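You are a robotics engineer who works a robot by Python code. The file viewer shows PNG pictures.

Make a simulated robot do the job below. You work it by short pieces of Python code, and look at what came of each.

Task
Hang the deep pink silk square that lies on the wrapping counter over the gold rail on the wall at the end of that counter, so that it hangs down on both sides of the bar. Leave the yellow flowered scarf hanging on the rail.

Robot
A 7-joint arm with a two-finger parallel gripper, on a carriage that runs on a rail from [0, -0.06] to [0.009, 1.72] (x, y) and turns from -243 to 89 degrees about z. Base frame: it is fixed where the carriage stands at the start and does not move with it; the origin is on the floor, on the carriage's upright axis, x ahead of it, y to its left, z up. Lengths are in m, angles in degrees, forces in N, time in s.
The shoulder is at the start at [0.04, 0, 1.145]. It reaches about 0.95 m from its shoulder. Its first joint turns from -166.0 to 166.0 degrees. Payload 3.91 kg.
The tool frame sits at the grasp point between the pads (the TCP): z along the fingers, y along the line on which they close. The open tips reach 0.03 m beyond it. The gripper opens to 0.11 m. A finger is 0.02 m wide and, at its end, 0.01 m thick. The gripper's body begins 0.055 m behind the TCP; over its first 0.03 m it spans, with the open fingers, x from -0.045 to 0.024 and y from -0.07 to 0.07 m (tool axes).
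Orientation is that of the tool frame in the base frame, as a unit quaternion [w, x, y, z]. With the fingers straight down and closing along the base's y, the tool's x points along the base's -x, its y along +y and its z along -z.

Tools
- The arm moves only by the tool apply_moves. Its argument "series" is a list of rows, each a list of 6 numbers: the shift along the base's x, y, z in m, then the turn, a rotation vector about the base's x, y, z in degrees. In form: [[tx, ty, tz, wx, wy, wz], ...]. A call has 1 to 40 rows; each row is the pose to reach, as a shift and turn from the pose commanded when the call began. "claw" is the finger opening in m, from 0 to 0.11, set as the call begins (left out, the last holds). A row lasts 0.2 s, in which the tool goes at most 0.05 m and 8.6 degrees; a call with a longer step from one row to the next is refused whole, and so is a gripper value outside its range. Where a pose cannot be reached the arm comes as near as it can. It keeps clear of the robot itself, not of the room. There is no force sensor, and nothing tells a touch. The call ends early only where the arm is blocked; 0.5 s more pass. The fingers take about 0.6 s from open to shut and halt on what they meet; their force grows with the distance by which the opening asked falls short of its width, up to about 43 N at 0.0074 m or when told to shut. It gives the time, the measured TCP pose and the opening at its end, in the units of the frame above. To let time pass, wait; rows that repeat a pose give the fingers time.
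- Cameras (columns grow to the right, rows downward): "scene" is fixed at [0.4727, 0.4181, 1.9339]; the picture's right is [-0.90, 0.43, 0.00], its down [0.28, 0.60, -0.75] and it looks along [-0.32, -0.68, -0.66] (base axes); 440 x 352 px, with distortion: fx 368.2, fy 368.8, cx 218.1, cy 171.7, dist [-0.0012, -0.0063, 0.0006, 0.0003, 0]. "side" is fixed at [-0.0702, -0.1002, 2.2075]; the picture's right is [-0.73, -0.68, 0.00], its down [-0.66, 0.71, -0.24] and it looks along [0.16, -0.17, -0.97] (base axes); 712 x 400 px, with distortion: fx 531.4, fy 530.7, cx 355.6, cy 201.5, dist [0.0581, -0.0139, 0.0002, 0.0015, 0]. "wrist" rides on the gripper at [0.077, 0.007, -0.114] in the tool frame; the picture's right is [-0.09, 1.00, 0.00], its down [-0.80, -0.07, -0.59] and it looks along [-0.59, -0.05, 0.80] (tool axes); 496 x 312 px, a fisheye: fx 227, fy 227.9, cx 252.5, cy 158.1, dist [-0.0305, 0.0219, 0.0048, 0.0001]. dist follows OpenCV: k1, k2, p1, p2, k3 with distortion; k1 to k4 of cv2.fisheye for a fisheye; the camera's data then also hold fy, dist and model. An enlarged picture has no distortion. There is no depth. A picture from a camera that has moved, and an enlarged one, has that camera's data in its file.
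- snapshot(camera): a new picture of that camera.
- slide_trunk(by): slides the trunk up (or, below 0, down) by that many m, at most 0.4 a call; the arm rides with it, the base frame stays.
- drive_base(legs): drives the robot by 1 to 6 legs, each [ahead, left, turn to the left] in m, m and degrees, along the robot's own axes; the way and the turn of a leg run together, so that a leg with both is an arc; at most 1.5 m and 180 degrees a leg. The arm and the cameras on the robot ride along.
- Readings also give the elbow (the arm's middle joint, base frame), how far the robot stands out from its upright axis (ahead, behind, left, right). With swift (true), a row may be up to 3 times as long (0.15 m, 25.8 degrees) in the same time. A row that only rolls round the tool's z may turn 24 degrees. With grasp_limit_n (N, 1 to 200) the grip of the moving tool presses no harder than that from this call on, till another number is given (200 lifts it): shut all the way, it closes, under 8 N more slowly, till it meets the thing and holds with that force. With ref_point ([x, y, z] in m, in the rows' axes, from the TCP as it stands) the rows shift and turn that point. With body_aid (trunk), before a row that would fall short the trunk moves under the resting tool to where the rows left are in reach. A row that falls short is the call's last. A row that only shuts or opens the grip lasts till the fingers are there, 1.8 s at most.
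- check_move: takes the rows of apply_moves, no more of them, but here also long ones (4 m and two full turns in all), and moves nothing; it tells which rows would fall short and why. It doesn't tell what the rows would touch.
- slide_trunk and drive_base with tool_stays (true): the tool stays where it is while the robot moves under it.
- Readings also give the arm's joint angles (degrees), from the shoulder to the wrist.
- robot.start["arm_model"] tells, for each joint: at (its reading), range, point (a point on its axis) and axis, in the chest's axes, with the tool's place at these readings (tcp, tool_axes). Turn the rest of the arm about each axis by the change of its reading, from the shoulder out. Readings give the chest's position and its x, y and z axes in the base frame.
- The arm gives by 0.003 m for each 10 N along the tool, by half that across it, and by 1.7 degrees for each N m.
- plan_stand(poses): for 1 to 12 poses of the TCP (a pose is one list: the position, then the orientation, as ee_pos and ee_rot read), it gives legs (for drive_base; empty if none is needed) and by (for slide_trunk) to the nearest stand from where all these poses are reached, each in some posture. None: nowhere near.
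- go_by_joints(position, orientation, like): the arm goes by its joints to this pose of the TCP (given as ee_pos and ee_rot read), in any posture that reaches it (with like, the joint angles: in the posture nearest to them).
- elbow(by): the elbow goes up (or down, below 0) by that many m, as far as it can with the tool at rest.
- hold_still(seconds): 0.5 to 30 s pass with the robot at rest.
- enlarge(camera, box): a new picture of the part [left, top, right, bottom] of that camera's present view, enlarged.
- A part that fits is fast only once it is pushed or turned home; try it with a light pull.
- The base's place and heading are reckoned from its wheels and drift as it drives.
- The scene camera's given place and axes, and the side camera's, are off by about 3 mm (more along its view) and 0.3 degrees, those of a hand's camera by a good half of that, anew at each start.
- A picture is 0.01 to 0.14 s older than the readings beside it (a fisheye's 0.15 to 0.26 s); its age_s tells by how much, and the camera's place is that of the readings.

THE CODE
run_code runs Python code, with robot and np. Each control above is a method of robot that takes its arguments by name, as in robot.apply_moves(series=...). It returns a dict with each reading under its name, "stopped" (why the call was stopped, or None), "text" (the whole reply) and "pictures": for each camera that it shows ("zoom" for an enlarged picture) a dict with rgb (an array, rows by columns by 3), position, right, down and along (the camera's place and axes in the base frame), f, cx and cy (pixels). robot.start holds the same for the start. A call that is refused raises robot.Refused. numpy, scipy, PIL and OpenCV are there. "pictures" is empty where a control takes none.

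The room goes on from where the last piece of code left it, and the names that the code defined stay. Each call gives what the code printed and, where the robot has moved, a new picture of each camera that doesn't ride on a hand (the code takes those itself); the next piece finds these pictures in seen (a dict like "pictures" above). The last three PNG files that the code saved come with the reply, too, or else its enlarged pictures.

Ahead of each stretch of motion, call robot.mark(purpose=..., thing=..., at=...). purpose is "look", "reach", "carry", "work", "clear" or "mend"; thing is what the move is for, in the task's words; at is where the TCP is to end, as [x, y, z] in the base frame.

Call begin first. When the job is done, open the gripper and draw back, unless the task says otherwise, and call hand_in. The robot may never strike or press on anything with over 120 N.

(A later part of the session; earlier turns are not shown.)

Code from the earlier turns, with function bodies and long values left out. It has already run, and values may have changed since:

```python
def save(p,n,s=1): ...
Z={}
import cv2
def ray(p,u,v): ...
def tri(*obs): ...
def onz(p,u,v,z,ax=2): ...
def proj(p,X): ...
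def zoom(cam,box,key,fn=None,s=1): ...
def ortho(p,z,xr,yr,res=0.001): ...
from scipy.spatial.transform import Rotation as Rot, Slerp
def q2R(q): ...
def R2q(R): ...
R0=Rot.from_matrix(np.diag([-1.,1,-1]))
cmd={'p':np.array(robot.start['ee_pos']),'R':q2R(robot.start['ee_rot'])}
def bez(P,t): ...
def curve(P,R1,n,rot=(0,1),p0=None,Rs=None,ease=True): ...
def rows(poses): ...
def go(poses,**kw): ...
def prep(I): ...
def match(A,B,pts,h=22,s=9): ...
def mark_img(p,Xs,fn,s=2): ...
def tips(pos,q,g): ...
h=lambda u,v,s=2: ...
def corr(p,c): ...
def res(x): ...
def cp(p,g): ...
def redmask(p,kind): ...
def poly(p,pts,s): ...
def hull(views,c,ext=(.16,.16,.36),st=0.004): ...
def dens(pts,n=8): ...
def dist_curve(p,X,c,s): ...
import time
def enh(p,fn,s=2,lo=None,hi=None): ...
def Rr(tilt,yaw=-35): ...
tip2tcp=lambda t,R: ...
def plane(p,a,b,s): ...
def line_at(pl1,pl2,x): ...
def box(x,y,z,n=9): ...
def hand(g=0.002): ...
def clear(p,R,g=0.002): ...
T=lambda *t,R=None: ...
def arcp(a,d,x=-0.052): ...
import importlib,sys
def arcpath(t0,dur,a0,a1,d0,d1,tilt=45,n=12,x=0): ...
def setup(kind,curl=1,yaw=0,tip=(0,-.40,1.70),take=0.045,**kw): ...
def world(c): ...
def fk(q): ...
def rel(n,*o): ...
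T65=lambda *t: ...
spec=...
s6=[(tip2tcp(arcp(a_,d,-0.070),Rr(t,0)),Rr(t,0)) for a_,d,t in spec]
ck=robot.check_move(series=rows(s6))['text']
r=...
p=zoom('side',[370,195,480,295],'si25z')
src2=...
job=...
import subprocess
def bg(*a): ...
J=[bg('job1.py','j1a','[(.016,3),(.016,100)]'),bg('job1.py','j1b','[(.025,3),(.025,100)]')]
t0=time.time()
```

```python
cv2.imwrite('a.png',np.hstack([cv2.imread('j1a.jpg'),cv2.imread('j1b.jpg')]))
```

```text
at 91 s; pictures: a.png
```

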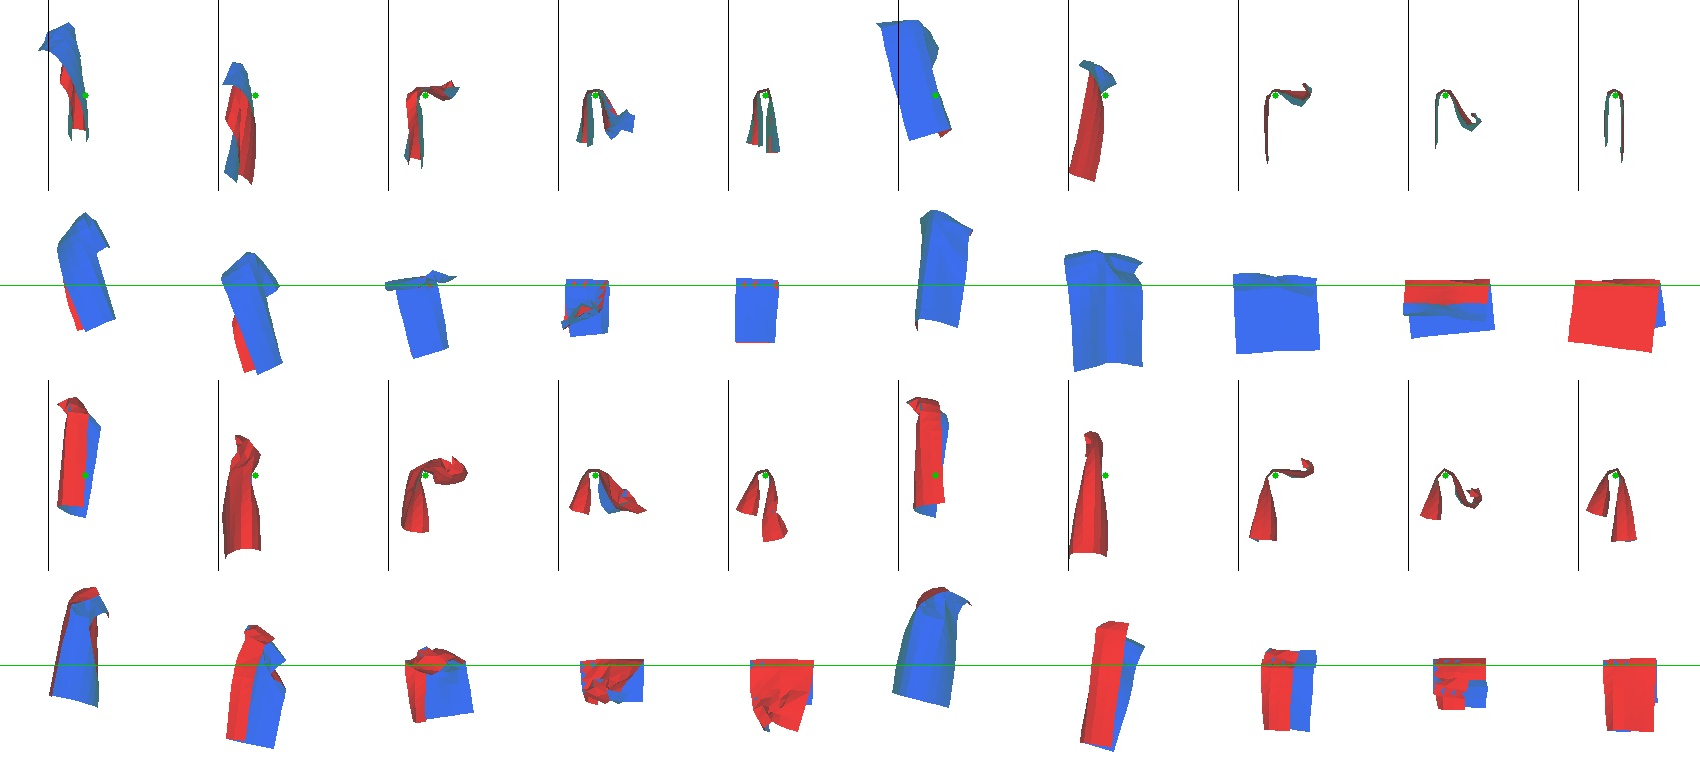

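```python
job=r'''
import sys,pickle,time,copy
from cs2 import *
def share(c): return round(float(c.m@(c.x[:,1]>BY)/c.m.sum()),2) if c.x[:,2].max()>BZ+.005 and on(c) else (-1 if c.x[:,1].mean()<BY else 2)
def on(c):
    a=c.x[c.E[:,0]];b=c.x[c.E[:,1]];k=(a[:,1]-BY)*(b[:,1]-BY)<0
    if not k.any():return False
    t=(BY-a[k,1])/(b[k,1]-a[k,1]);z=a[k,2]+t*(b[k,2]-a[k,2]);return bool(((z>BZ)&(z<BZ+.03)).any())
def arc(sp,st,dt=.35): return [(0,0,*arcp(*st[:2]),st[2],0)]+[(dt*(k+1),0,*arcp(a,d),t,0) for k,(a,d,t) in enumerate(sp)]
def rel(c,T=2.0):
    d=copy.deepcopy(c)
    for k in range(int(T/.01)):
        d.step(.01)
        if d.x[:,2].max()<BZ-.02:break
    return share(d)
def params(seed):
    rs=np.random.RandomState(seed)
    return dict(Lg=round(rs.uniform(.015,.032),3),comp=round(10**rs.uniform(.3,2),1),mu=round(rs.uniform(.03,.3),2),alt=bool(rs.rand()<.4),damp=round(rs.uniform(1.5,5),1))
if __name__=='__main__':
  for seed in range(int(sys.argv[1]),int(sys.argv[2])):
    try:
        P=params(seed);c=C2(**P);pin,loc=pick(c,.1,.025,seed);c.x+=[0,-.40,1.66];rail(c);o={}
        run(c,pin,loc,[(0,0,-.40,1.66,0,0),(1,0,-.42,1.64,65,0),(1.3,0,-.44,1.62,65,0),(2.6,0,-.425,1.405,65,0),(2.8,0,*arcp(-20,.064),65,0)])
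        run(c,pin,loc,arc([(-8,.06,65),(20,.058,65),(45,.063,64),(66,.069,62),(80,.074,60),(80,.074,60)],(-20,.064,65)));o['s80']=share(c)
        if 0.2<o['s80']<.6:
            o['rel80']=rel(c)
            d=copy.deepcopy(c);run(d,pin,loc,arc([(95,.074,57),(110,.074,53),(125,.074,49),(135,.074,45),(135,.074,45)],(80,.074,60)));o['s135']=share(d);o['rel135']=rel(d)
            d=copy.deepcopy(c);run(d,pin,loc,arc([(85,.085,59),(90,.092,57),(90,.092,57)],(80,.074,60)));o['s90']=share(d);o['rel90']=rel(d)
            run(c,pin,loc,arc([(94,.091,55),(109,.095,51),(124,.095,47),(131,.095,45),(131,.095,45),(131,.095,45)],(80,.074,60)));o['2a']=share(c)
            if 0<o['2a']<1:
                run(c,pin,loc,arc([(110,.113,46),(90,.124,49),(70,.126,54),(53,.117,59),(46,.111,60),(46,.111,60)],(131,.095,45)));o['feed']=share(c)
                run(c,pin,loc,arc([(60,.121,60),(76,.123,56),(92,.123,53),(108,.121,49),(124,.118,46),(138,.116,45),(149,.115,43),(153,.114,42),(153,.114,42),(153,.114,42)],(46,.111,60)));o['2b']=share(c)
        print(seed,P,o,flush=True)
    except Exception as e: print(seed,'err',e,flush=True)
'''
open('job2.py','w').write(job)
def bgf(out,*a): return subprocess.Popen([sys.executable,*a],stdout=open(out,'w'),stderr=subprocess.STDOUT)
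J=[bgf('o2a.txt','job2.py','0','16'),bgf('o2b.txt','job2.py','16','32')]
def wait(T,*files):
    t0=time.time()
    while time.time()-t0<T and any(j.poll() is None for j in J): time.sleep(1)
    print([j.poll() for j in J])
    for f in files: print(open(f).read())
wait(240,'o2a.txt','o2b.txt')
```

```text
[None, None]
0 {'Lg': 0.024, 'comp': 32.8, 'mu': 0.19, 'alt': False, 'damp': 3.0} {'s80': 0.39, 'rel80': -1, 's135': 0.47, 'rel135': 0.49, 's90': 0.46, 'rel90': 0.51, '2a': 0.55, 'feed': 0.48, '2b': 0.71}
1 {'Lg': 0.022, 'comp': 33.5, 'mu': 0.03, 'alt': True, 'damp': 2.0} {'s80': 0.38, 'rel80': -1, 's135': 0.46, 'rel135': 0.46, 's90': 0.46, 'rel90': 0.46, '2a': 0.54, 'feed': 0.46, '2b': 0.71}
2 {'Lg': 0.022, 'comp': 2.2, 'mu': 0.18, 'alt': False, 'damp': 3.0} {'s80': 0.35, 'rel80': -1, 's135': 0.46, 'rel135': 0.39, 's90': 0.46, 'rel90': 0.45, '2a': 0.54, 'feed': 0.49, '2b': 0.66}
3 {'Lg': 0.024, 'comp': 31.9, 'mu': 0.11, 'alt': False, 'damp': 4.6} {'s80': 0.39, 'rel80': -1, 's135': 0.47, 'rel135': 0.49, 's90': 0.46, 'rel90': 0.51, '2a': 0.56, 'feed': 0.48, '2b': 0.71}
4 {'Lg': 0.031, 'comp': 17.0, 'mu': 0.29, 'alt': False, 'damp': 3.9} {'s80': 0.38, 'rel80': 0.38, 's135': 0.46, 'rel135': 0.46, 's90': 0.46, 'rel90': 0.49, '2a': 0.55, 'feed': 0.49, '2b': 0.71}
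5 {'Lg': 0.019, 'comp': 60.3, 'mu': 0.09, 'alt': False, 'damp': 3.2} {'s80': 0.46, 'rel80': 0.4, 's135': 0.54, 'rel135': 0.47, 's90': 0.54, 'rel90': 0.49, '2a': 0.63, 'feed': 0.52, '2b': 0.71}
6 {'Lg': 0.03, 'comp': 7.3, 'mu': 0.25, 'alt': True, 'damp': 1.9} {'s80': 0.38, 'rel80': 0.38, 's135': 0.46, 'rel135': 0.46, 's90': 0.46, 'rel90': 0.54, '2a': 0.54, 'feed': 0.49, '2b': 0.71}

16 {'Lg': 0.019, 'comp': 15.5, 'mu': 0.18, 'alt': True, 'damp': 2.8} {'s80': 0.51, 'rel80': 0.42, 's135': 0.49, 'rel135': 0.54, 's90': 0.49, 'rel90': 0.56, '2a': 0.57, 'feed': 0.58, '2b': 0.64}
17 {'Lg': 0.02, 'comp': 15.9, 'mu': 0.08, 'alt': True, 'damp': 4.3} {'s80': 0.38, 'rel80': -1, 's135': 0.46, 'rel135': 0.54, 's90': 0.46, 'rel90': 0.54, '2a': 0.54, 'feed': 0.49, '2b': 0.71}
18 {'Lg': 0.026, 'comp': 14.4, 'mu': 0.27, 'alt': True, 'damp': 4.5} {'s80': 0.38, 'rel80': 0.38, 's135': 0.46, 'rel135': 0.46, 's90': 0.46, 'rel90': 0.46, '2a': 0.54, 'feed': 0.49, '2b': 0.71}
19 {'Lg': 0.017, 'comp': 39.3, 'mu': 0.1, 'alt': True, 'damp': 2.7} {'s80': 0.46, 'rel80': 0.55, 's135': 0.49, 'rel135': 0.47, 's90': 0.46, 'rel90': 0.54, '2a': 0.77, 'feed': 0.49, '2b': 2}
20 {'Lg': 0.025, 'comp': 67.0, 'mu': 0.27, 'alt': False, 'damp': 1.6} {'s80': 0.38, 'rel80': 0.38, 's135': 0.46, 'rel135': 0.48, 's90': 0.46, 'rel90': 0.51, '2a': 0.54, 'feed': 0.48, '2b': 0.71}
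21 {'Lg': 0.016, 'comp': 6.2, 'mu': 0.22, 'alt': True, 'damp': 2.2} {'s80': 0.38, 'rel80': 0.38, 's135': 0.46, 'rel135': 0.46, 's90': 0.46, 'rel90': 0.46, '2a': 0.54, 'feed': 0.53, '2b': 0.71}
22 {'Lg': 0.019, 'comp': 13.1, 'mu': 0.14, 'alt': False, 'damp': 2.1} {'s80': 2}
at 91 s; pictures: none, as the robot has not moved
```

```python
for j in J: j.kill()
job=r'''
import sys,pickle,time,copy
from job2 import *
def sh(c):
    if not on(c): return -1 if c.x[:,1].mean()<BY else 2
    w=np.array([[1,1,1],[4,1,1],[1,4,1],[1,1,4]],float);w/=w.sum(1)[:,None];P=np.einsum('sk,tkj->tsj',w,c.x[c.T]).reshape(-1,3)
    back=(P[:,1]<BY)
    return round(float(1-back.mean()),2)
def rel2(c,T=2.0):
    d=copy.deepcopy(c)
    for k in range(int(T/.01)):
        d.step(.01)
        if d.x[:,2].max()<BZ-.02:break
    return sh(d)
def params(seed):
    rs=np.random.RandomState(seed);nu,nv=[(9,13),(11,16),(11,16)][seed%3]
    return dict(Lg=round(rs.uniform(.014,.024),3),comp=round(10**rs.uniform(.5,2),1),mu=round(rs.uniform(.03,.25),2),alt=bool(rs.rand()<.5),damp=round(rs.uniform(1.5,5),1),nu=nu,nv=nv)
if __name__=='__main__':
  for seed in range(int(sys.argv[1]),int(sys.argv[2])):
    try:
        P=params(seed);c=C2(**P);g=.3/(P['nv']-1);pin,loc=pick(c,.1,g,seed,g=g);c.x+=[0,-.40,1.66];rail(c);o={};e=.05-2*g
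        A=lambda sp,st:arc([(a,d+e,t) for a,d,t in sp],(st[0],st[1]+e,st[2]))
        run(c,pin,loc,[(0,0,-.40,1.66,0,0),(1,0,-.42,1.66,65,0),(1.3,0,-.44,1.63,65,0),(2.6,0,-.425,1.405+e,65,0),(2.8,0,*arcp(-20,.06+e),65,0)])
        run(c,pin,loc,A([(0,.055,65),(25,.055,65),(50,.055,64)],(-20,.06,65)));o['s50']=sh(c)
        if 0.1<o['s50']<.5:
            for r in (.055,.07,.085,.095):
                d=copy.deepcopy(c);run(d,pin,loc,A([(66,(r+.055)/2,62),(82,r,60),(98,r,56),(114,r,52),(128,r,48),(135,r,45),(135,r,45),(135,r,45)],(50,.055,64)));o[r]=(sh(d),rel2(d))
            d=copy.deepcopy(c);r=.12;run(d,pin,loc,A([(55,.085,62),(60,r,60),(80,r,56),(100,r,52),(120,r,48),(140,.116,45),(153,.114,45),(153,.114,45),(153,.114,45)],(50,.055,64)));o['2b']=sh(d)
        print(seed,*P.values(),o,flush=True)
    except Exception as e: print(seed,'err',e,flush=True)
'''
open('job3.py','w').write(job)
J=[bgf('o3a.txt','job3.py','100','115'),bgf('o3b.txt','job3.py','115','130')]
wait(280,'o3a.txt','o3b.txt')
```

```text
[None, None]
100 0.019 8.3 0.12 False 1.5 11 16 {'s50': 0.28, 0.055: (0.44, 0.42), 0.07: (0.45, 0.41), 0.085: (0.55, 0.52), 0.095: (0.61, 2), '2b': 2}
101 0.019 22.7 0.04 True 3.9 11 16 {'s50': 0.56}
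102 0.02 32.7 0.1 False 3.5 9 13 {'s50': 2}
103 0.018 5.8 0.07 False 3.6 11 16 {'s50': 0.27, 0.055: (0.36, -1), 0.07: (0.44, -1), 0.085: (0.51, 0.53), 0.095: (0.54, 0.55), '2b': 2}

115 0.016 35.8 0.12 False 4.0 11 16 {'s50': 0.36, 0.055: (0.4, -1), 0.07: (0.45, 0.45), 0.085: (0.51, 0.54), 0.095: (0.53, 0.54), '2b': 0.62}
116 0.018 10.5 0.23 True 1.5 11 16 {'s50': 2}
117 0.019 8.9 0.08 False 2.2 9 13 {'s50': 2}
118 0.023 23.4 0.04 False 3.7 11 16 {'s50': 0.31, 0.055: (0.4, -1), 0.07: (0.46, 0.46), 0.085: (0.51, 0.54), 0.095: (0.53, 0.54), '2b': 2}
119 0.022 17.7 0.07 False 3.7 11 16 {'s50': 0.31, 0.055: (0.4, -1), 0.07: (0.46, 0.46), 0.085: (0.51, 0.53), 0.095: (0.53, 0.54), '2b': 2}
120 0.021 18.6 0.17 True 3.1 9 13 {'s50': 0.31, 0.055: (0.42, 0.4), 0.07: (0.48, 0.5), 0.085: (0.5, 0.5), 0.095: (0.58, 0.6), '2b': 0.69}
at 91 s; pictures: none, as the robot has not moved
```

```python
wait(285)
```

```text
[None, None]
at 91 s; pictures: none, as the robot has not moved
```

```python
wait(285)
```

```text
[None, 0]
at 91 s; pictures: none, as the robot has not moved
```

```python
wait(285,'o3a.txt','o3b.txt')
```

```text
[0, 0]
100 0.019 8.3 0.12 False 1.5 11 16 {'s50': 0.28, 0.055: (0.44, 0.42), 0.07: (0.45, 0.41), 0.085: (0.55, 0.52), 0.095: (0.61, 2), '2b': 2}
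101 0.019 22.7 0.04 True 3.9 11 16 {'s50': 0.56}
102 0.02 32.7 0.1 False 3.5 9 13 {'s50': 2}
103 0.018 5.8 0.07 False 3.6 11 16 {'s50': 0.27, 0.055: (0.36, -1), 0.07: (0.44, -1), 0.085: (0.51, 0.53), 0.095: (0.54, 0.55), '2b': 2}
104 0.015 7.0 0.21 True 2.1 11 16 {'s50': 0.22, 0.055: (0.39, 0.36), 0.07: (0.45, 0.45), 0.085: (0.53, 0.53), 0.095: (0.55, 0.55), '2b': 2}
105 0.015 10.0 0.22 True 3.4 9 13 {'s50': 0.31, 0.055: (0.41, 0.4), 0.07: (0.47, 0.5), 0.085: (0.5, 0.5), 0.095: (0.58, 0.6), '2b': 0.69}
106 0.014 85.4 0.13 False 4.5 11 16 {'s50': 0.28, 0.055: (0.45, 0.46), 0.07: (0.53, 0.56), 0.085: (0.57, 2), 0.095: (0.63, 2), '2b': 0.69}
107 0.016 42.9 0.15 True 2.7 11 16 {'s50': 0.3, 0.055: (0.42, -1), 0.07: (0.45, -1), 0.085: (0.69, 2), 0.095: (0.72, 2), '2b': 0.64}
108 0.016 3.6 0.16 True 3.9 9 13 {'s50': 0.31, 0.055: (0.42, 0.4), 0.07: (0.48, 0.5), 0.085: (0.5, 0.5), 0.095: (0.58, 0.6), '2b': 0.69}
109 0.02 17.3 0.18 True 4.2 11 16 {'s50': 2}
110 0.015 30.7 0.11 False 3.9 11 16 {'s50': 0.27, 0.055: (0.45, 0.43), 0.07: (0.49, 0.46), 0.085: (0.51, 0.53), 0.095: (0.55, 0.5), '2b': 0.68}
111 0.02 5.7 0.13 False 2.5 9 13 {'s50': 0.33, 0.055: (0.38, 0.4), 0.07: (0.44, 0.46), 0.085: (0.51, 0.5), 0.095: (0.58, 0.6), '2b': 2}
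112 0.018 28.9 0.24 True 4.2 11 16 {'s50': 0.32, 0.055: (0.39, -1), 0.07: (0.45, 0.45), 0.085: (0.51, 0.53), 0.095: (0.54, 0.53), '2b': 0.68}
113 0.023 4.1 0.23 True 1.9 11 16 {'s50': 0.25, 0.055: (0.4, 0.36), 0.07: (0.45, 0.44), 0.085: (0.5, 0.46), 0.095: (0.53, 0.5), '2b': 0.62}
114 0.016 63.6 0.23 True 4.2 9 13 {'s50': 0.31, 0.055: (0.42, 0.4), 0.07: (0.48, 0.5), 0.085: (0.5, 0.5), 0.095: (0.57, 0.6), '2b': 0.68}

115 0.016 35.8 0.12 False 4.0 11 16 {'s50': 0.36, 0.055: (0.4, -1), 0.07: (0.45, 0.45), 0.085: (0.51, 0.54), 0.095: (0.53, 0.54), '2b': 0.62}
116 0.018 10.5 0.23 True 1.5 11 16 {'s50': 2}
117 0.019 8.9 0.08 False 2.2 9 13 {'s50': 2}
118 0.023 23.4 0.04 False 3.7 11 16 {'s50': 0.31, 0.055: (0.4, -1), 0.07: (0.46, 0.46), 0.085: (0.51, 0.54), 0.095: (0.53, 0.54), '2b': 2}
119 0.022 17.7 0.07 False 3.7 11 16 {'s50': 0.31, 0.055: (0.4, -1), 0.07: (0.46, 0.46), 0.085: (0.51, 0.53), 0.095: (0.53, 0.54), '2b': 2}
120 0.021 18.6 0.17 True 3.1 9 13 {'s50': 0.31, 0.055: (0.42, 0.4), 0.07: (0.48, 0.5), 0.085: (0.5, 0.5), 0.095: (0.58, 0.6), '2b': 0.69}
121 0.015 6.5 0.08 True 4.4 11 16 {'s50': 2}
122 0.016 35.8 0.09 True 2.9 11 16 {'s50': 0.29, 0.055: (0.46, 0.44), 0.07: (0.48, 0.44), 0.085: (0.63, 2), 0.095: (2, 2), '2b': 2}
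123 0.021 8.5 0.08 False 4.0 9 13 {'s50': 2}
124 0.015 41.5 0.16 True 2.8 11 16 {'s50': 0.23, 0.055: (0.43, 0.46), 0.07: (0.46, 0.46), 0.085: (0.52, 0.53), 0.095: (0.6, 0.55), '2b': 2}
125 0.019 3.9 0.17 True 2.0 11 16 {'s50': 0.21, 0.055: (0.4, 0.42), 0.07: (0.46, 0.41), 0.085: (0.52, 0.45), 0.095: (0.53, 2), '2b': 2}
126 0.015 4.9 0.05 True 4.1 9 13 {'s50': 0.31, 0.055: (0.42, 0.4), 0.07: (0.48, 0.5), 0.085: (0.5, 0.5), 0.095: (0.58, 0.6), '2b': 2}
127 0.019 3.6 0.07 False 3.4 11 16 {'s50': 0.31, 0.055: (0.36, -1), 0.07: (0.44, -1), 0.085: (0.5, 0.47), 0.095: (0.54, 0.55), '2b': 2}
128 0.023 7.8 0.06 True 2.3 11 16 {'s50': 0.25, 0.055: (0.41, 0.36), 0.07: (0.47, 0.43), 0.085: (0.53, 0.47), 0.095: (0.55, 0.47), '2b': 2}
129 0.02 8.0 0.16 True 4.9 9 13 {'s50': 0.31, 0.055: (0.42, 0.4), 0.07: (0.48, 0.5), 0.085: (0.5, 0.5), 0.095: (0.58, 0.6), '2b': 0.69}
at 91 s; pictures: none, as the robot has not moved
```

```python
a,b,c_=cp(Z['sc25z'],'sc'),cp(Z['w25'],'w'),cp(Z['si25z'],'si')
tip=np.array(r['ee_pos'])+q2R(r['ee_rot']).apply([0,0,.03]);print(tip)
rel('A',(a,*h(386,246,2.4)),(c_,*h(430,178,1.8)))
rel('B',(a,*h(462,783,2.4)),(b,*h(789,207)))
rel('C',(b,*h(533,104)),(c_,*h(921,316,1.8)))
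rel('bulge',(a,*h(340,355,2.4)),(c_,*h(640,155,1.8)))
rel('kink',(a,*h(350,418,2.4)),(c_,*h(611,195,1.8)))
rel('spine bottom',(a,*h(592,620,2.4)),(b,*h(712,56)))
rel('spine bottom',(a,*h(592,620,2.4)),(c_,*h(800,510,1.8)))
rel('A edge',(a,*h(463,440,2.4)),(c_,*h(393,340,1.8)))
cs_=dens([(462,783),(470,755),(520,700),(575,655),(592,620)],40)
for uv in [(770,150),(755,110),(740,72),(725,58),(705,55)]:
    zs=np.arange(0.93,1.08,0.001);d=[dist_curve(a,onz(b,*h(*uv),z),cs_,2.4)[0] for z in zs];i=np.argmin(d)
    print(uv,(onz(b,*h(*uv),zs[i])-tip).round(3),round(d[i],1))
p=zoom('wrist',[230,10,410,190],'w25z');enh(p,'a.png',2)
```

```text
[-0.06932142 -0.33101016  1.23574842]
A [0.082 0.037 0.01 ] [0.0001, 0.0001]
B [ 0.047  0.066 -0.244] [0.0013, 0.0013]
C [-0.036 -0.044 -0.074] [0.0004, 0.0004]
bulge [ 0.053 -0.033 -0.105] [0.0004, 0.0004]
kink [ 0.052 -0.024 -0.129] [0.0002, 0.0002]
spine bottom [-0.058 -0.01  -0.269] [0.0058, 0.0058]
spine bottom [-0.061 -0.016 -0.278] [0.0069, 0.0069]
A edge [ 0.064  0.065 -0.061] [0.0018, 0.0018]
(770, 150) [ 0.006  0.044 -0.238] 0.7
(755, 110) [-0.018  0.026 -0.255] 0.4
(740, 72) [-0.044  0.009 -0.271] 0.6
(725, 58) [-0.052 -0.014 -0.306] 1.1
(705, 55) [-0.053 -0.033 -0.306] 38.2
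at 91 s; pictures: a.png
```

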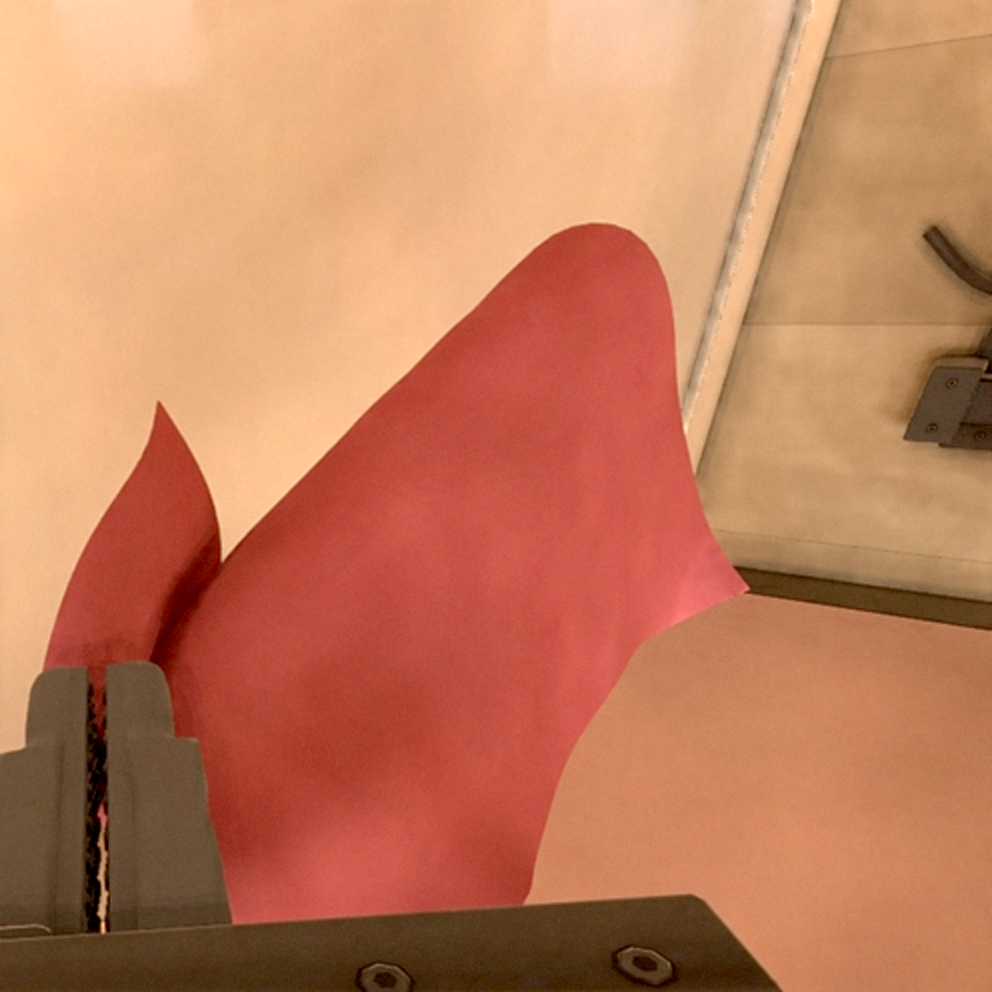

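```python
def Rv(tilt,yaw): return Rot.from_euler('z',yaw,degrees=True)*Rot.from_euler('x',-tilt,degrees=True)*R0
Ru=Rv(58,-25)
pe=tip2tcp((-0.07,-0.395,1.66),Ru)
up=curve([cmd['p']+[0.005,0.05,0.08],pe+[0,0.15,0.06],pe],Ru,20,rot=(0.05,0.85))
print([tuple((p+R.apply([0,0,.03])).round(3).tolist()) for p,R in up]);print(min(clear(p,R)['bar'] for p,R in up),clear(*up[-1]))
ck=robot.check_move(series=rows(up))['text'];print(ck)
if ck.startswith('every'):
    robot.mark(purpose='mend',thing='deep pink silk square',at=list(map(float,pe)))
    r=go(up)
    p=robot.snapshot(camera='wrist')['pictures']['wrist'];Z['w26']=p;mark_img(p,[],'a.png',2)
    p=zoom('scene',[190,0,330,125],'sc26z');mark_img(p,[],'b.png',2.4)
    p=zoom('side',[420,70,620,270],'si26z');mark_img(p,[],'c.png',1.8)
```

```text
[(-0.07, -0.326, 1.243), (-0.069, -0.32, 1.257), (-0.069, -0.312, 1.28), (-0.069, -0.306, 1.308), (-0.069, -0.3, 1.336), (-0.069, -0.296, 1.365), (-0.069, -0.293, 1.393), (-0.069, -0.29, 1.422), (-0.069, -0.289, 1.451), (-0.069, -0.288, 1.48), (-0.069, -0.289, 1.509), (-0.07, -0.291, 1.537), (-0.07, -0.295, 1.566), (-0.07, -0.301, 1.594), (-0.07, -0.31, 1.622), (-0.071, -0.325, 1.646), (-0.07, -0.348, 1.663), (-0.07, -0.372, 1.666), (-0.07, -0.387, 1.663), (-0.07, -0.395, 1.66)]
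0.056 {'wall': np.float64(0.066), 'poster': np.float64(0.056), 'frame': np.float64(0.108), 'bar': np.float64(0.303)}
every row is in reach
t: 95.9
ee_pos: [-0.0592, -0.3726, 1.6774]
ee_rot: [-0.103, 0.189, 0.855, -0.472]
finger_gap: 0.0017
joint angles: [131.2, -12.0, 21.6, 60.4, -1.7, 73.4, -83.1]
elbow: [0.079, 0.0232, 1.5224]
joints allow a turn about the tool's z of: [260.0, -90.0]
trunk travel left (down, up): [-0.59, 0.0]
robot x, y, heading: [-0.0022, -0.0002, -0.1]
stands out: [0.209, 0.209, 1.931, 0.405]
chest position: [-0.0001, -0.0001, 1.1461]
chest axes: [[1.0, 0.0, 0.0001], [0.0, 1.0, 0.0001], [-0.0001, -0.0001, 1.0]]
stopped None err [ 0.     -0.0007  0.0015] [ 0.15 -0.21  0.14]
at 97 s; pictures: scene, side, a.png, b.png, c.png
```

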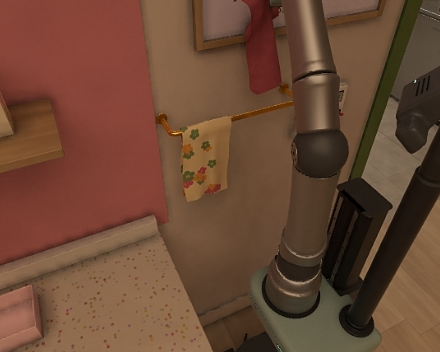

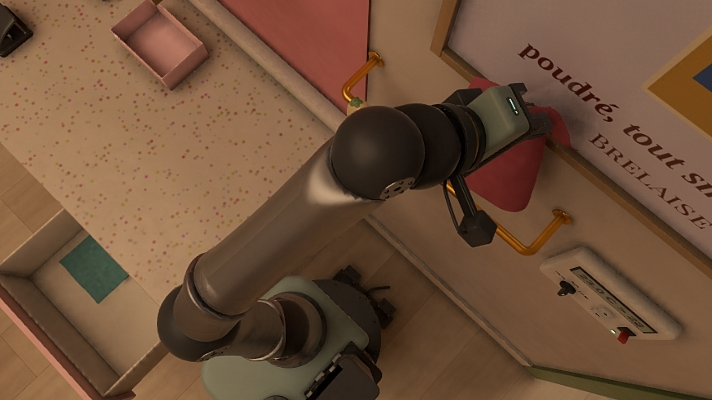

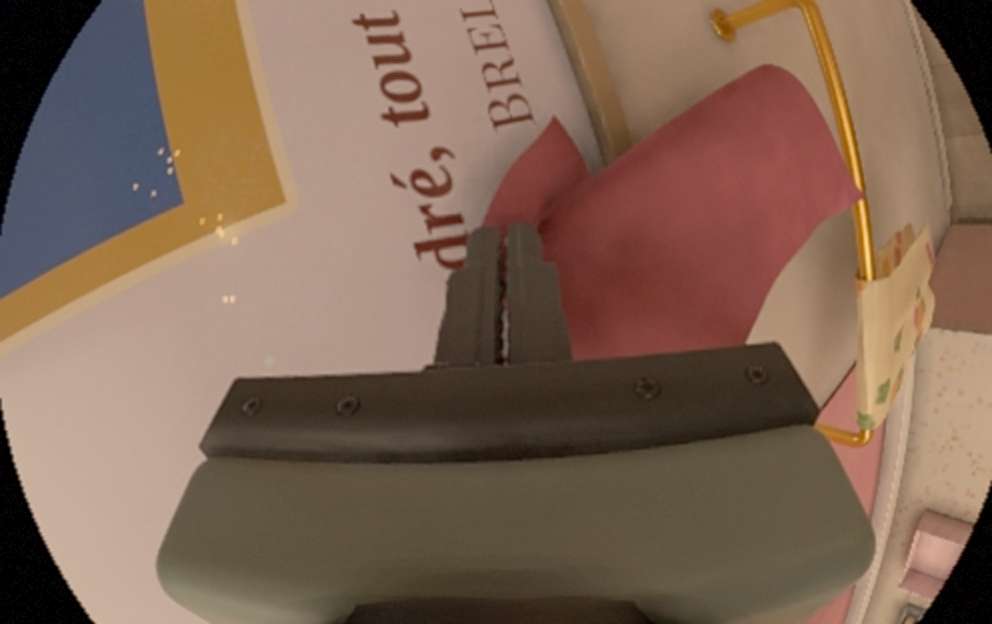

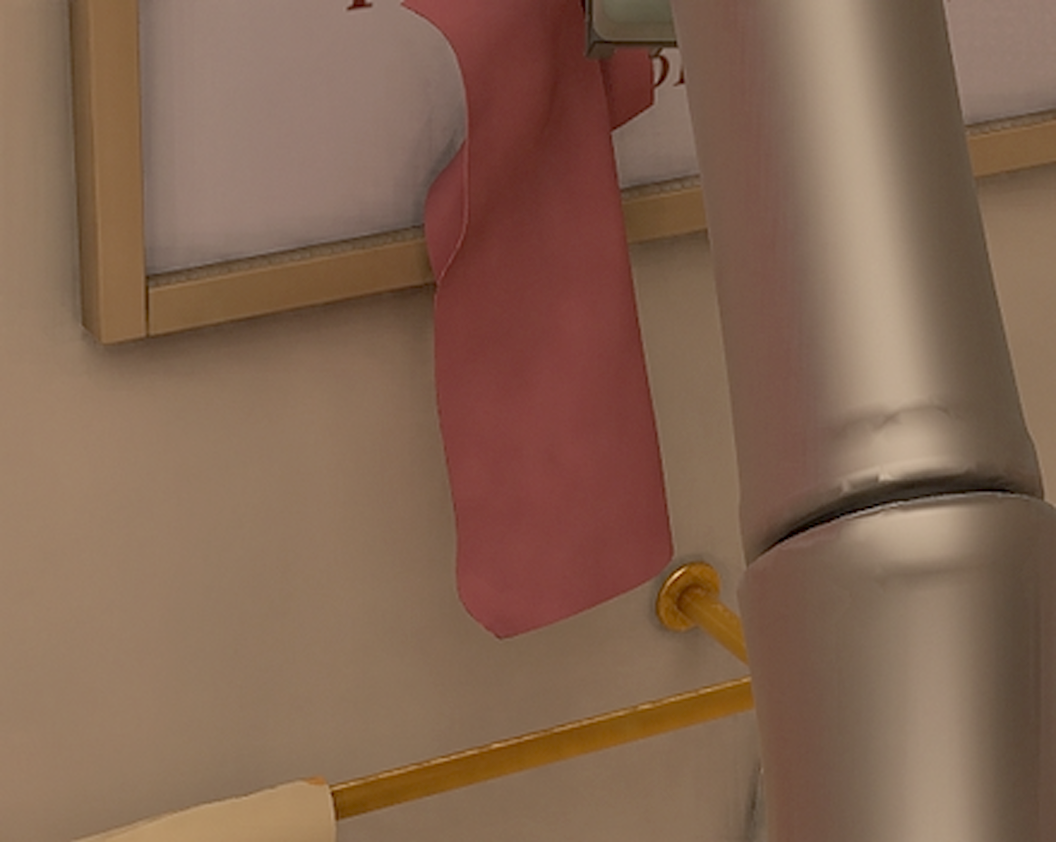

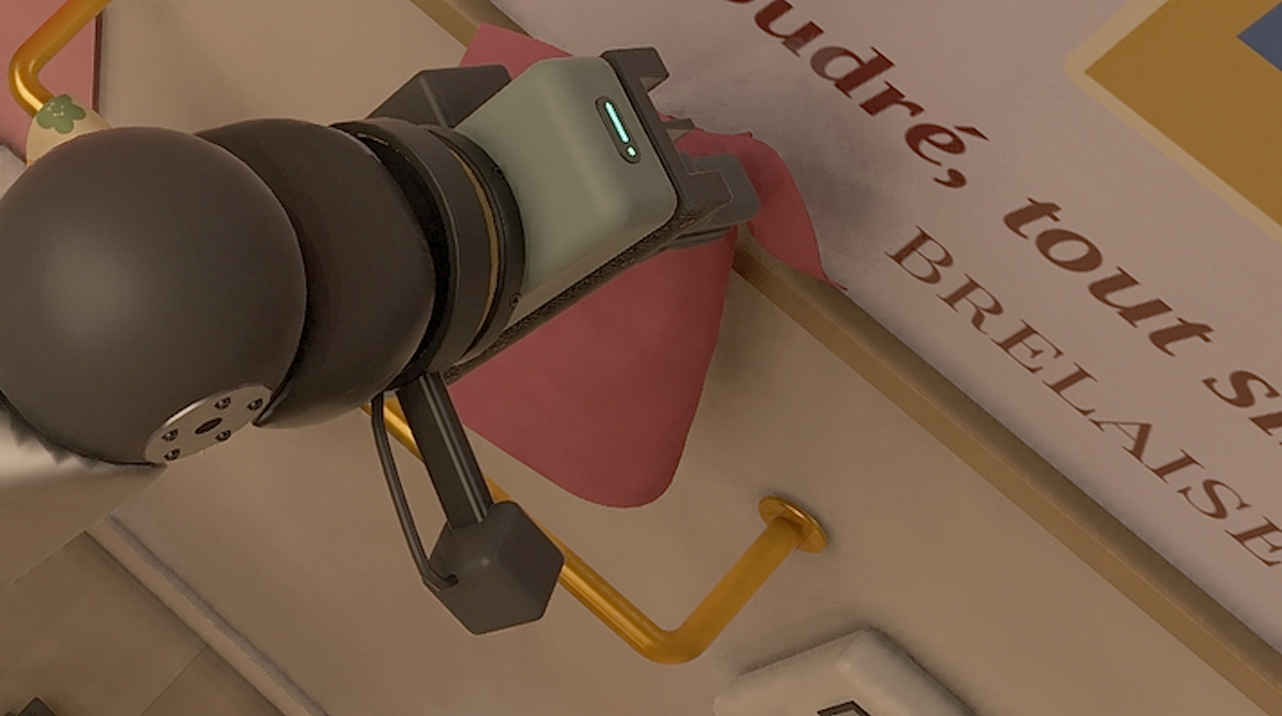

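```python
a,b,c_=cp(Z['sc26z'],'sc'),cp(Z['w26'],'w'),cp(Z['si26z'],'si')
tip=np.array(r['ee_pos'])+q2R(r['ee_rot']).apply([0,0,.03]);print(tip)
rel('B',(a,*h(502,639,2.4)),(b,*h(862,196)))
cs_=dens([(502,639),(560,617),(620,590),(660,571),(673,555)],40)
for uv in [(845,165),(828,130),(808,92),(790,72),(770,65)]:
    zs=np.arange(1.33,1.48,0.001);d=[dist_curve(a,onz(b,*h(*uv),z),cs_,2.4)[0] for z in zs];i=np.argmin(d)
    print(uv,(onz(b,*h(*uv),zs[i])-tip).round(3),round(d[i],1))
rel('Aedge',(a,*h(440,280,2.4)),(b,*h(752,335)))
```

```text
[-0.0698349  -0.39564238  1.66140163]
B [ 0.043  0.034 -0.254] [0.0057, 0.0057]
(845, 165) [ 0.015  0.032 -0.246] 0.6
(828, 130) [-0.009  0.025 -0.247] 0.6
(808, 92) [-0.037  0.017 -0.247] 0.5
(790, 72) [-0.054  0.008 -0.248] 4.5
(770, 65) [-0.065 -0.013 -0.262] 0.1
Aedge [ 0.077  0.021 -0.1  ] [0.0033, 0.0033]
at 97 s; pictures: none, as the robot has not moved
```

```python
Tu=lambda *t: tip2tcp(t,Ru)
wp_=[(-.070,-.404,1.658),(-.070,-.418,1.651),(-.070,-.431,1.639),(-.070,-.439,1.623),(-.070,-.442,1.606),(-.070,-.442,1.589),(-.070,-.439,1.573),(-.070,-.433,1.557)]
s1=[(Tu(*t),Ru) for t in wp_]
print([(float(clear(p,R)['poster']),float(clear(p,R)['frame'])) for p,R in s1])
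robot.mark(purpose='carry',thing='deep pink silk square',at=list(map(float,s1[-1][0])))
r=go(s1)
p=robot.snapshot(camera='wrist')['pictures']['wrist'];Z['w27']=p;mark_img(p,[],'a.png',2)
p=zoom('scene',[190,5,330,130],'sc27z');mark_img(p,[],'b.png',2.4)
```

```text
[(0.047, 0.101), (0.033, 0.089), (0.02, 0.073), (0.012, 0.056), (0.009, 0.039), (0.009, 0.023), (0.012, 0.013), (0.018, 0.011)]
t: 98.9
ee_pos: [-0.0582, -0.4107, 1.5744]
ee_rot: [-0.104, 0.189, 0.854, -0.474]
finger_gap: 0.0017
joint angles: [130.8, -18.3, 21.8, 85.6, -0.7, 53.7, -81.3]
elbow: [0.108, 0.0557, 1.5146]
joints allow a turn about the tool's z of: [270.0, -100.0]
trunk travel left (down, up): [-0.59, 0.0]
robot x, y, heading: [-0.0022, -0.0002, -0.1]
stands out: [0.209, 0.209, 1.931, 0.442]
chest position: [0.0, 0.0001, 1.1461]
chest axes: [[1.0, 0.0, 0.0], [0.0, 1.0, -0.0002], [0.0, 0.0002, 1.0]]
stopped None err [ 0.001  -0.0008  0.0015] [-0.08 -0.06  0.09]
at 100 s; pictures: scene, side, a.png, b.png
```

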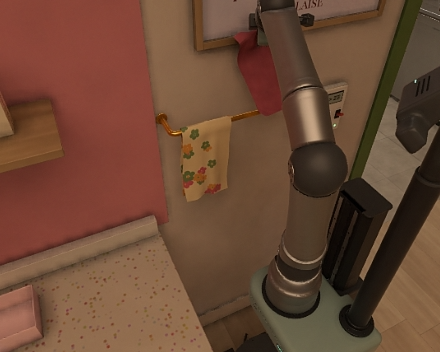

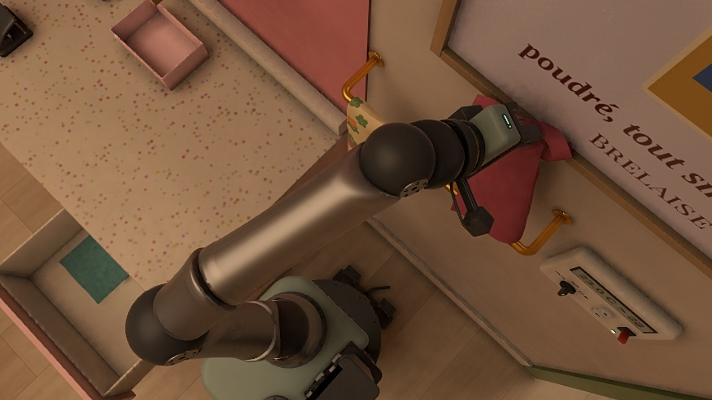

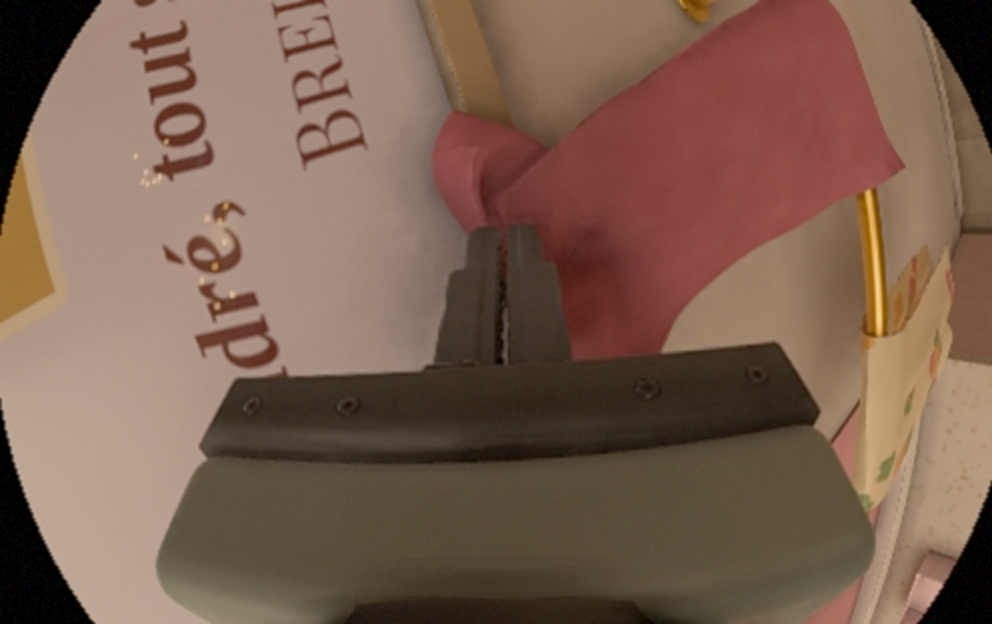

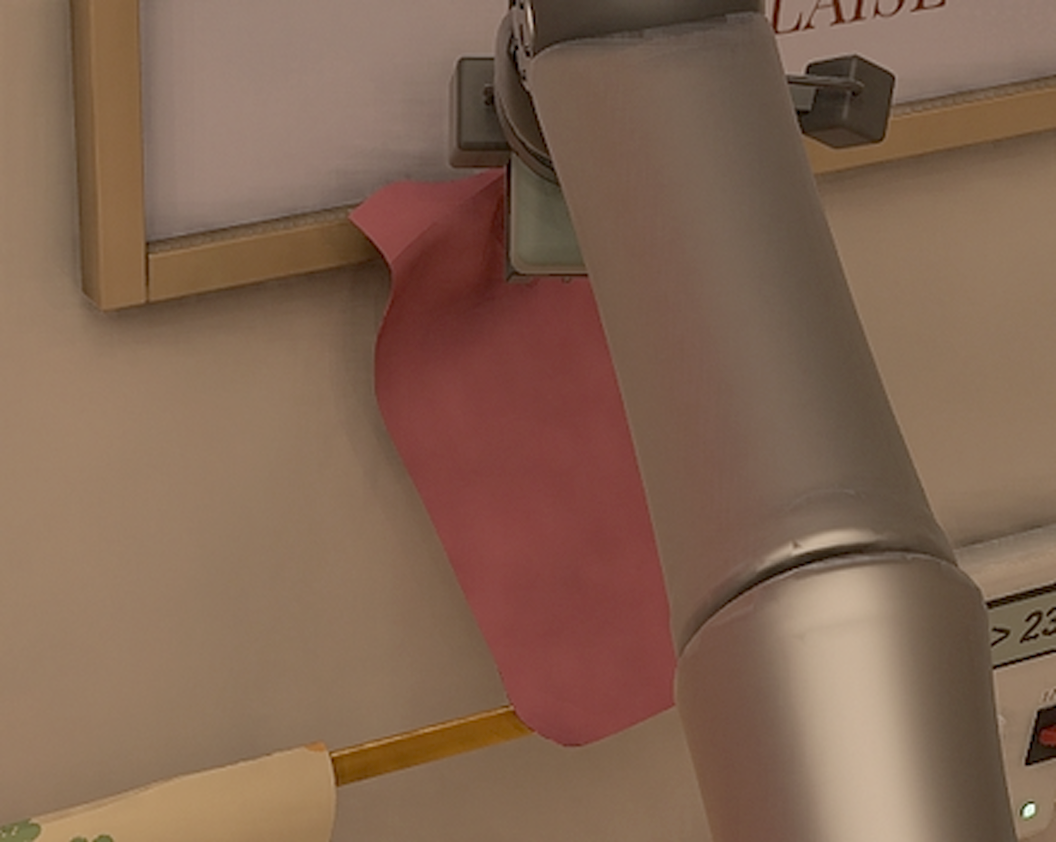

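```python
Ru=Rv(62,0)
pe=tip2tcp((-0.062,-0.436,1.632),Ru)
up=curve([cmd['p']+[0,0.004,0.04],pe],Ru,8,rot=(0.0,1.0))
print([(float(clear(p,R)['poster']),float(clear(p,R)['frame'])) for p,R in up])
robot.mark(purpose='mend',thing='deep pink silk square',at=list(map(float,pe)))
r=go(up)
time.sleep(1.5)
p=robot.snapshot(camera='wrist')['pictures']['wrist'];Z['w28']=p;mark_img(p,[],'a.png',2)
p=zoom('scene',[190,0,330,125],'sc28z');mark_img(p,[],'b.png',2.4)
p=zoom('side',[420,60,620,270],'si28z');mark_img(p,[],'c.png',1.8)
```

```text
[(0.019, 0.014), (0.019, 0.019), (0.02, 0.025), (0.02, 0.033), (0.02, 0.042), (0.02, 0.051), (0.02, 0.061), (0.019, 0.066)]
t: 102.2
ee_pos: [-0.0599, -0.4083, 1.647]
ee_rot: [0.0, -0.001, 0.857, -0.516]
finger_gap: 0.0017
joint angles: [117.4, -11.7, 2.4, 70.7, 25.1, 63.4, -113.8]
elbow: [0.0591, 0.032, 1.5245]
joints allow a turn about the tool's z of: [290.0, -60.0]
trunk travel left (down, up): [-0.59, 0.0]
robot x, y, heading: [-0.0022, -0.0002, -0.1]
stands out: [0.209, 0.209, 1.931, 0.441]
chest position: [0.0001, -0.0, 1.146]
chest axes: [[1.0, 0.0, -0.0001], [0.0, 1.0, -0.0001], [0.0001, 0.0001, 1.0]]
stopped None err [0.0021 0.0012 0.0009] [-0.1   0.06  0.1 ]
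at 103 s; pictures: scene, side, a.png, b.png, c.png
```

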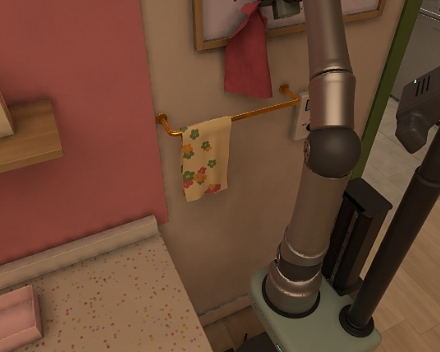

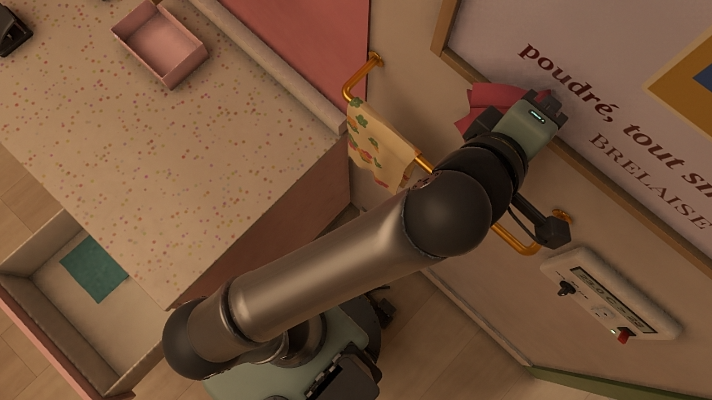

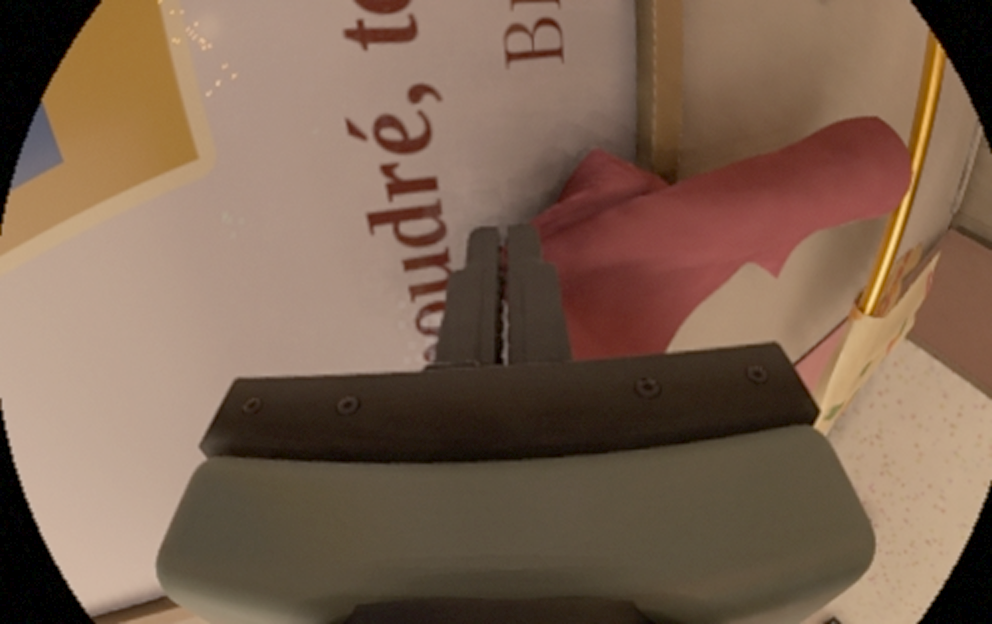

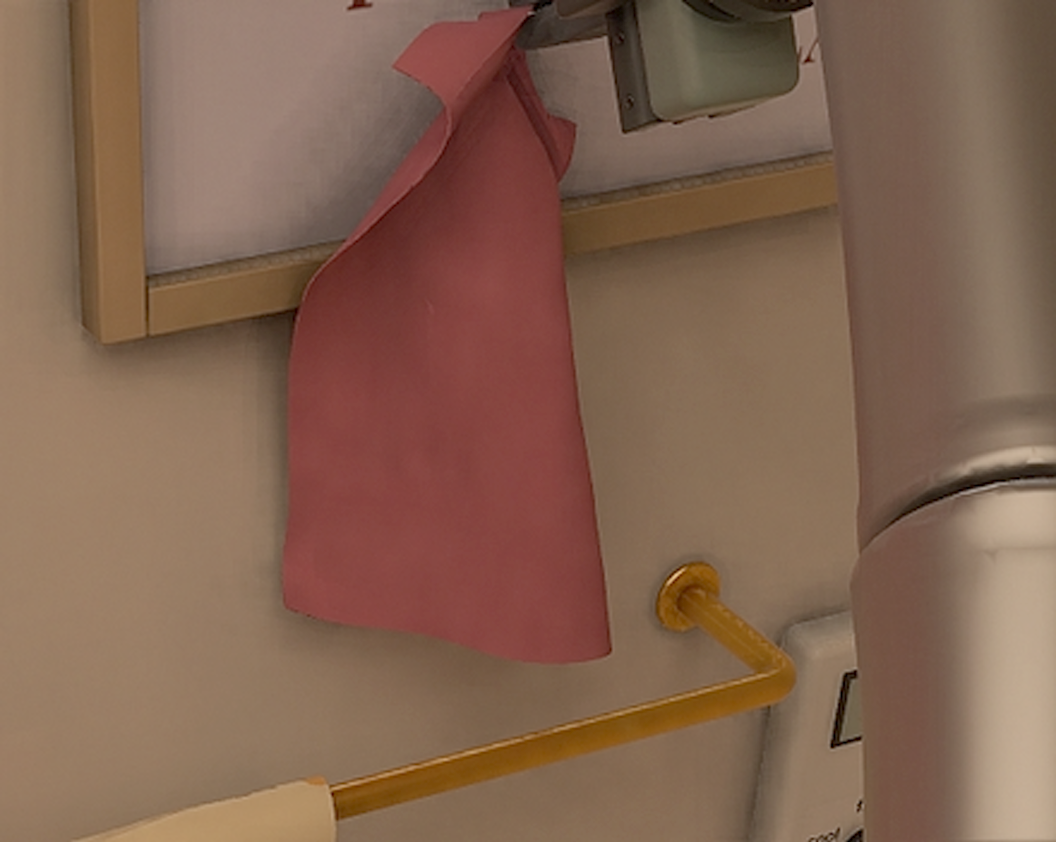

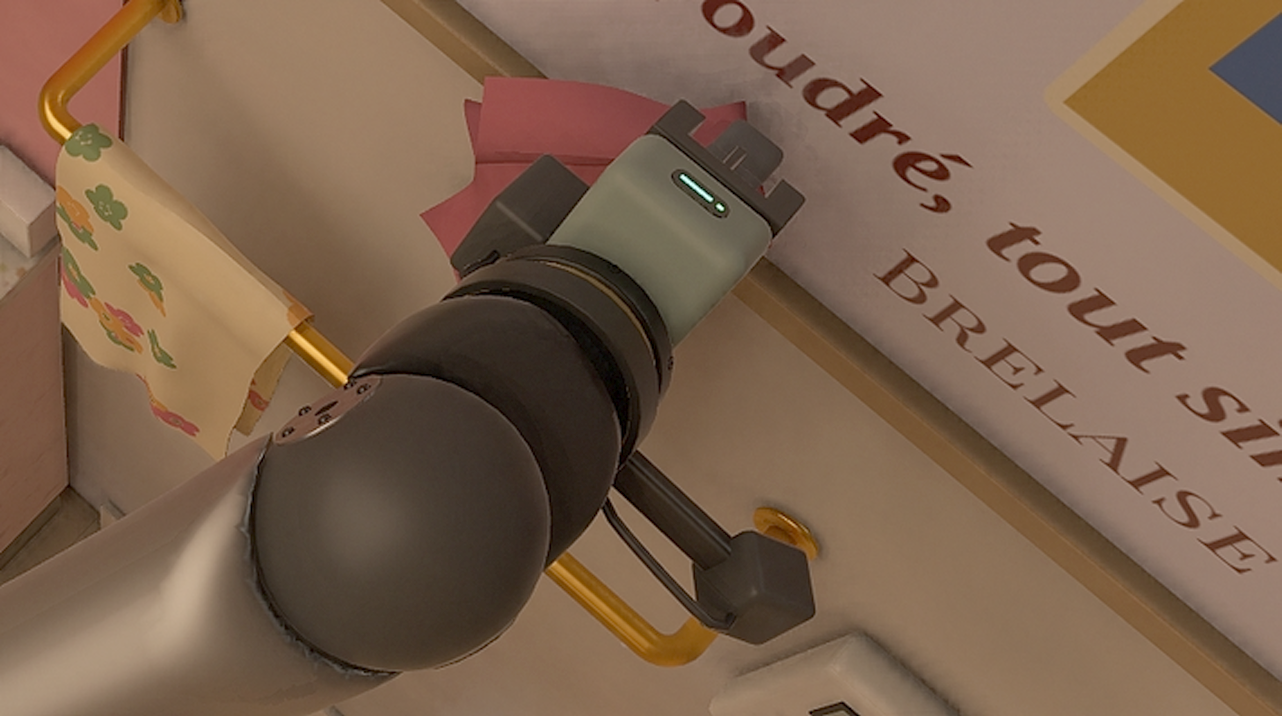

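```python
a,b,c_=cp(Z['sc28z'],'sc'),cp(Z['w28'],'w'),cp(Z['si28z'],'si')
tip=np.array(r['ee_pos'])+q2R(r['ee_rot']).apply([0,0,.03]);print(tip)
cs_=dens([(283,600),(300,613),(350,626),(420,635),(490,656),(540,662),(590,660),(611,652)],40)
for uv in [(778,277),(800,245),(830,228),(870,218),(900,205),(912,180),(908,150),(895,130),(878,116)]:
    zs=np.arange(1.33,1.48,0.001);d=[dist_curve(a,onz(b,*h(*uv),z),cs_,2.4)[0] for z in zs];i=np.argmin(d)
    X=onz(b,*h(*uv),zs[i]);print(uv,X,(X-tip).round(3),round(d[i],1))
```

```text
[-0.05986906 -0.434814    1.63296409]
(778, 277) [ 0.0376 -0.4473  1.4   ] [ 0.097 -0.012 -0.233] 0.6
(800, 245) [ 0.0112 -0.4419  1.385 ] [ 0.071 -0.007 -0.248] 0.9
(830, 228) [-0.013  -0.4204  1.386 ] [ 0.047  0.014 -0.247] 0.9
(870, 218) [-0.0329 -0.3927  1.385 ] [ 0.027  0.042 -0.248] 0.9
(900, 205) [-0.0508 -0.3739  1.387 ] [ 0.009  0.061 -0.246] 0.4
(912, 180) [-0.0688 -0.3709  1.385 ] [-0.009  0.064 -0.248] 0.8
(908, 150) [-0.0849 -0.3796  1.379 ] [-0.025  0.055 -0.254] 0.7
(895, 130) [-0.0928 -0.3941  1.368 ] [-0.033  0.041 -0.265] 0.5
(878, 116) [-0.0968 -0.4117  1.356 ] [-0.037  0.023 -0.277] 0.8
at 103 s; pictures: none, as the robot has not moved
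```

```python
Ru=Rv(68,0)
pe=tip2tcp((-0.066,-0.446,1.604),Ru)
dn=curve([cmd['p']+[-0.002,-0.008,-0.008],pe],Ru,5)
print([(float(clear(p,R)['poster']),float(clear(p,R)['frame'])) for p,R in dn])
robot.mark(purpose='carry',thing='deep pink silk square',at=list(map(float,pe)))
r=go(dn)
time.sleep(1.0)
p=robot.snapshot(camera='wrist')['pictures']['wrist'];Z['w29']=p;mark_img(p,[],'a.png',2)
p=zoom('scene',[190,0,330,125],'sc29z');mark_img(p,[],'b.png',2.4)
```

```text
[(0.016, 0.061), (0.013, 0.054), (0.012, 0.047), (0.011, 0.04), (0.011, 0.036)]
t: 104.1
ee_pos: [-0.0649, -0.4158, 1.6171]
ee_rot: [-0.001, -0.001, 0.831, -0.557]
finger_gap: 0.0017
joint angles: [115.1, -15.9, 0.2, 83.2, 30.0, 51.1, -119.9]
elbow: [0.0717, 0.0618, 1.5231]
joints allow a turn about the tool's z of: [300.0, -60.0]
trunk travel left (down, up): [-0.59, 0.0]
robot x, y, heading: [-0.0022, -0.0002, -0.1]
stands out: [0.209, 0.209, 1.931, 0.448]
chest position: [0.0, 0.0005, 1.146]
chest axes: [[1.0, 0.0, 0.0], [0.0, 1.0, -0.0006], [0.0, 0.0006, 1.0]]
stopped None err [0.0011 0.0024 0.0019] [0.33 0.16 0.03]
at 105 s; pictures: scene, side, a.png, b.png
```

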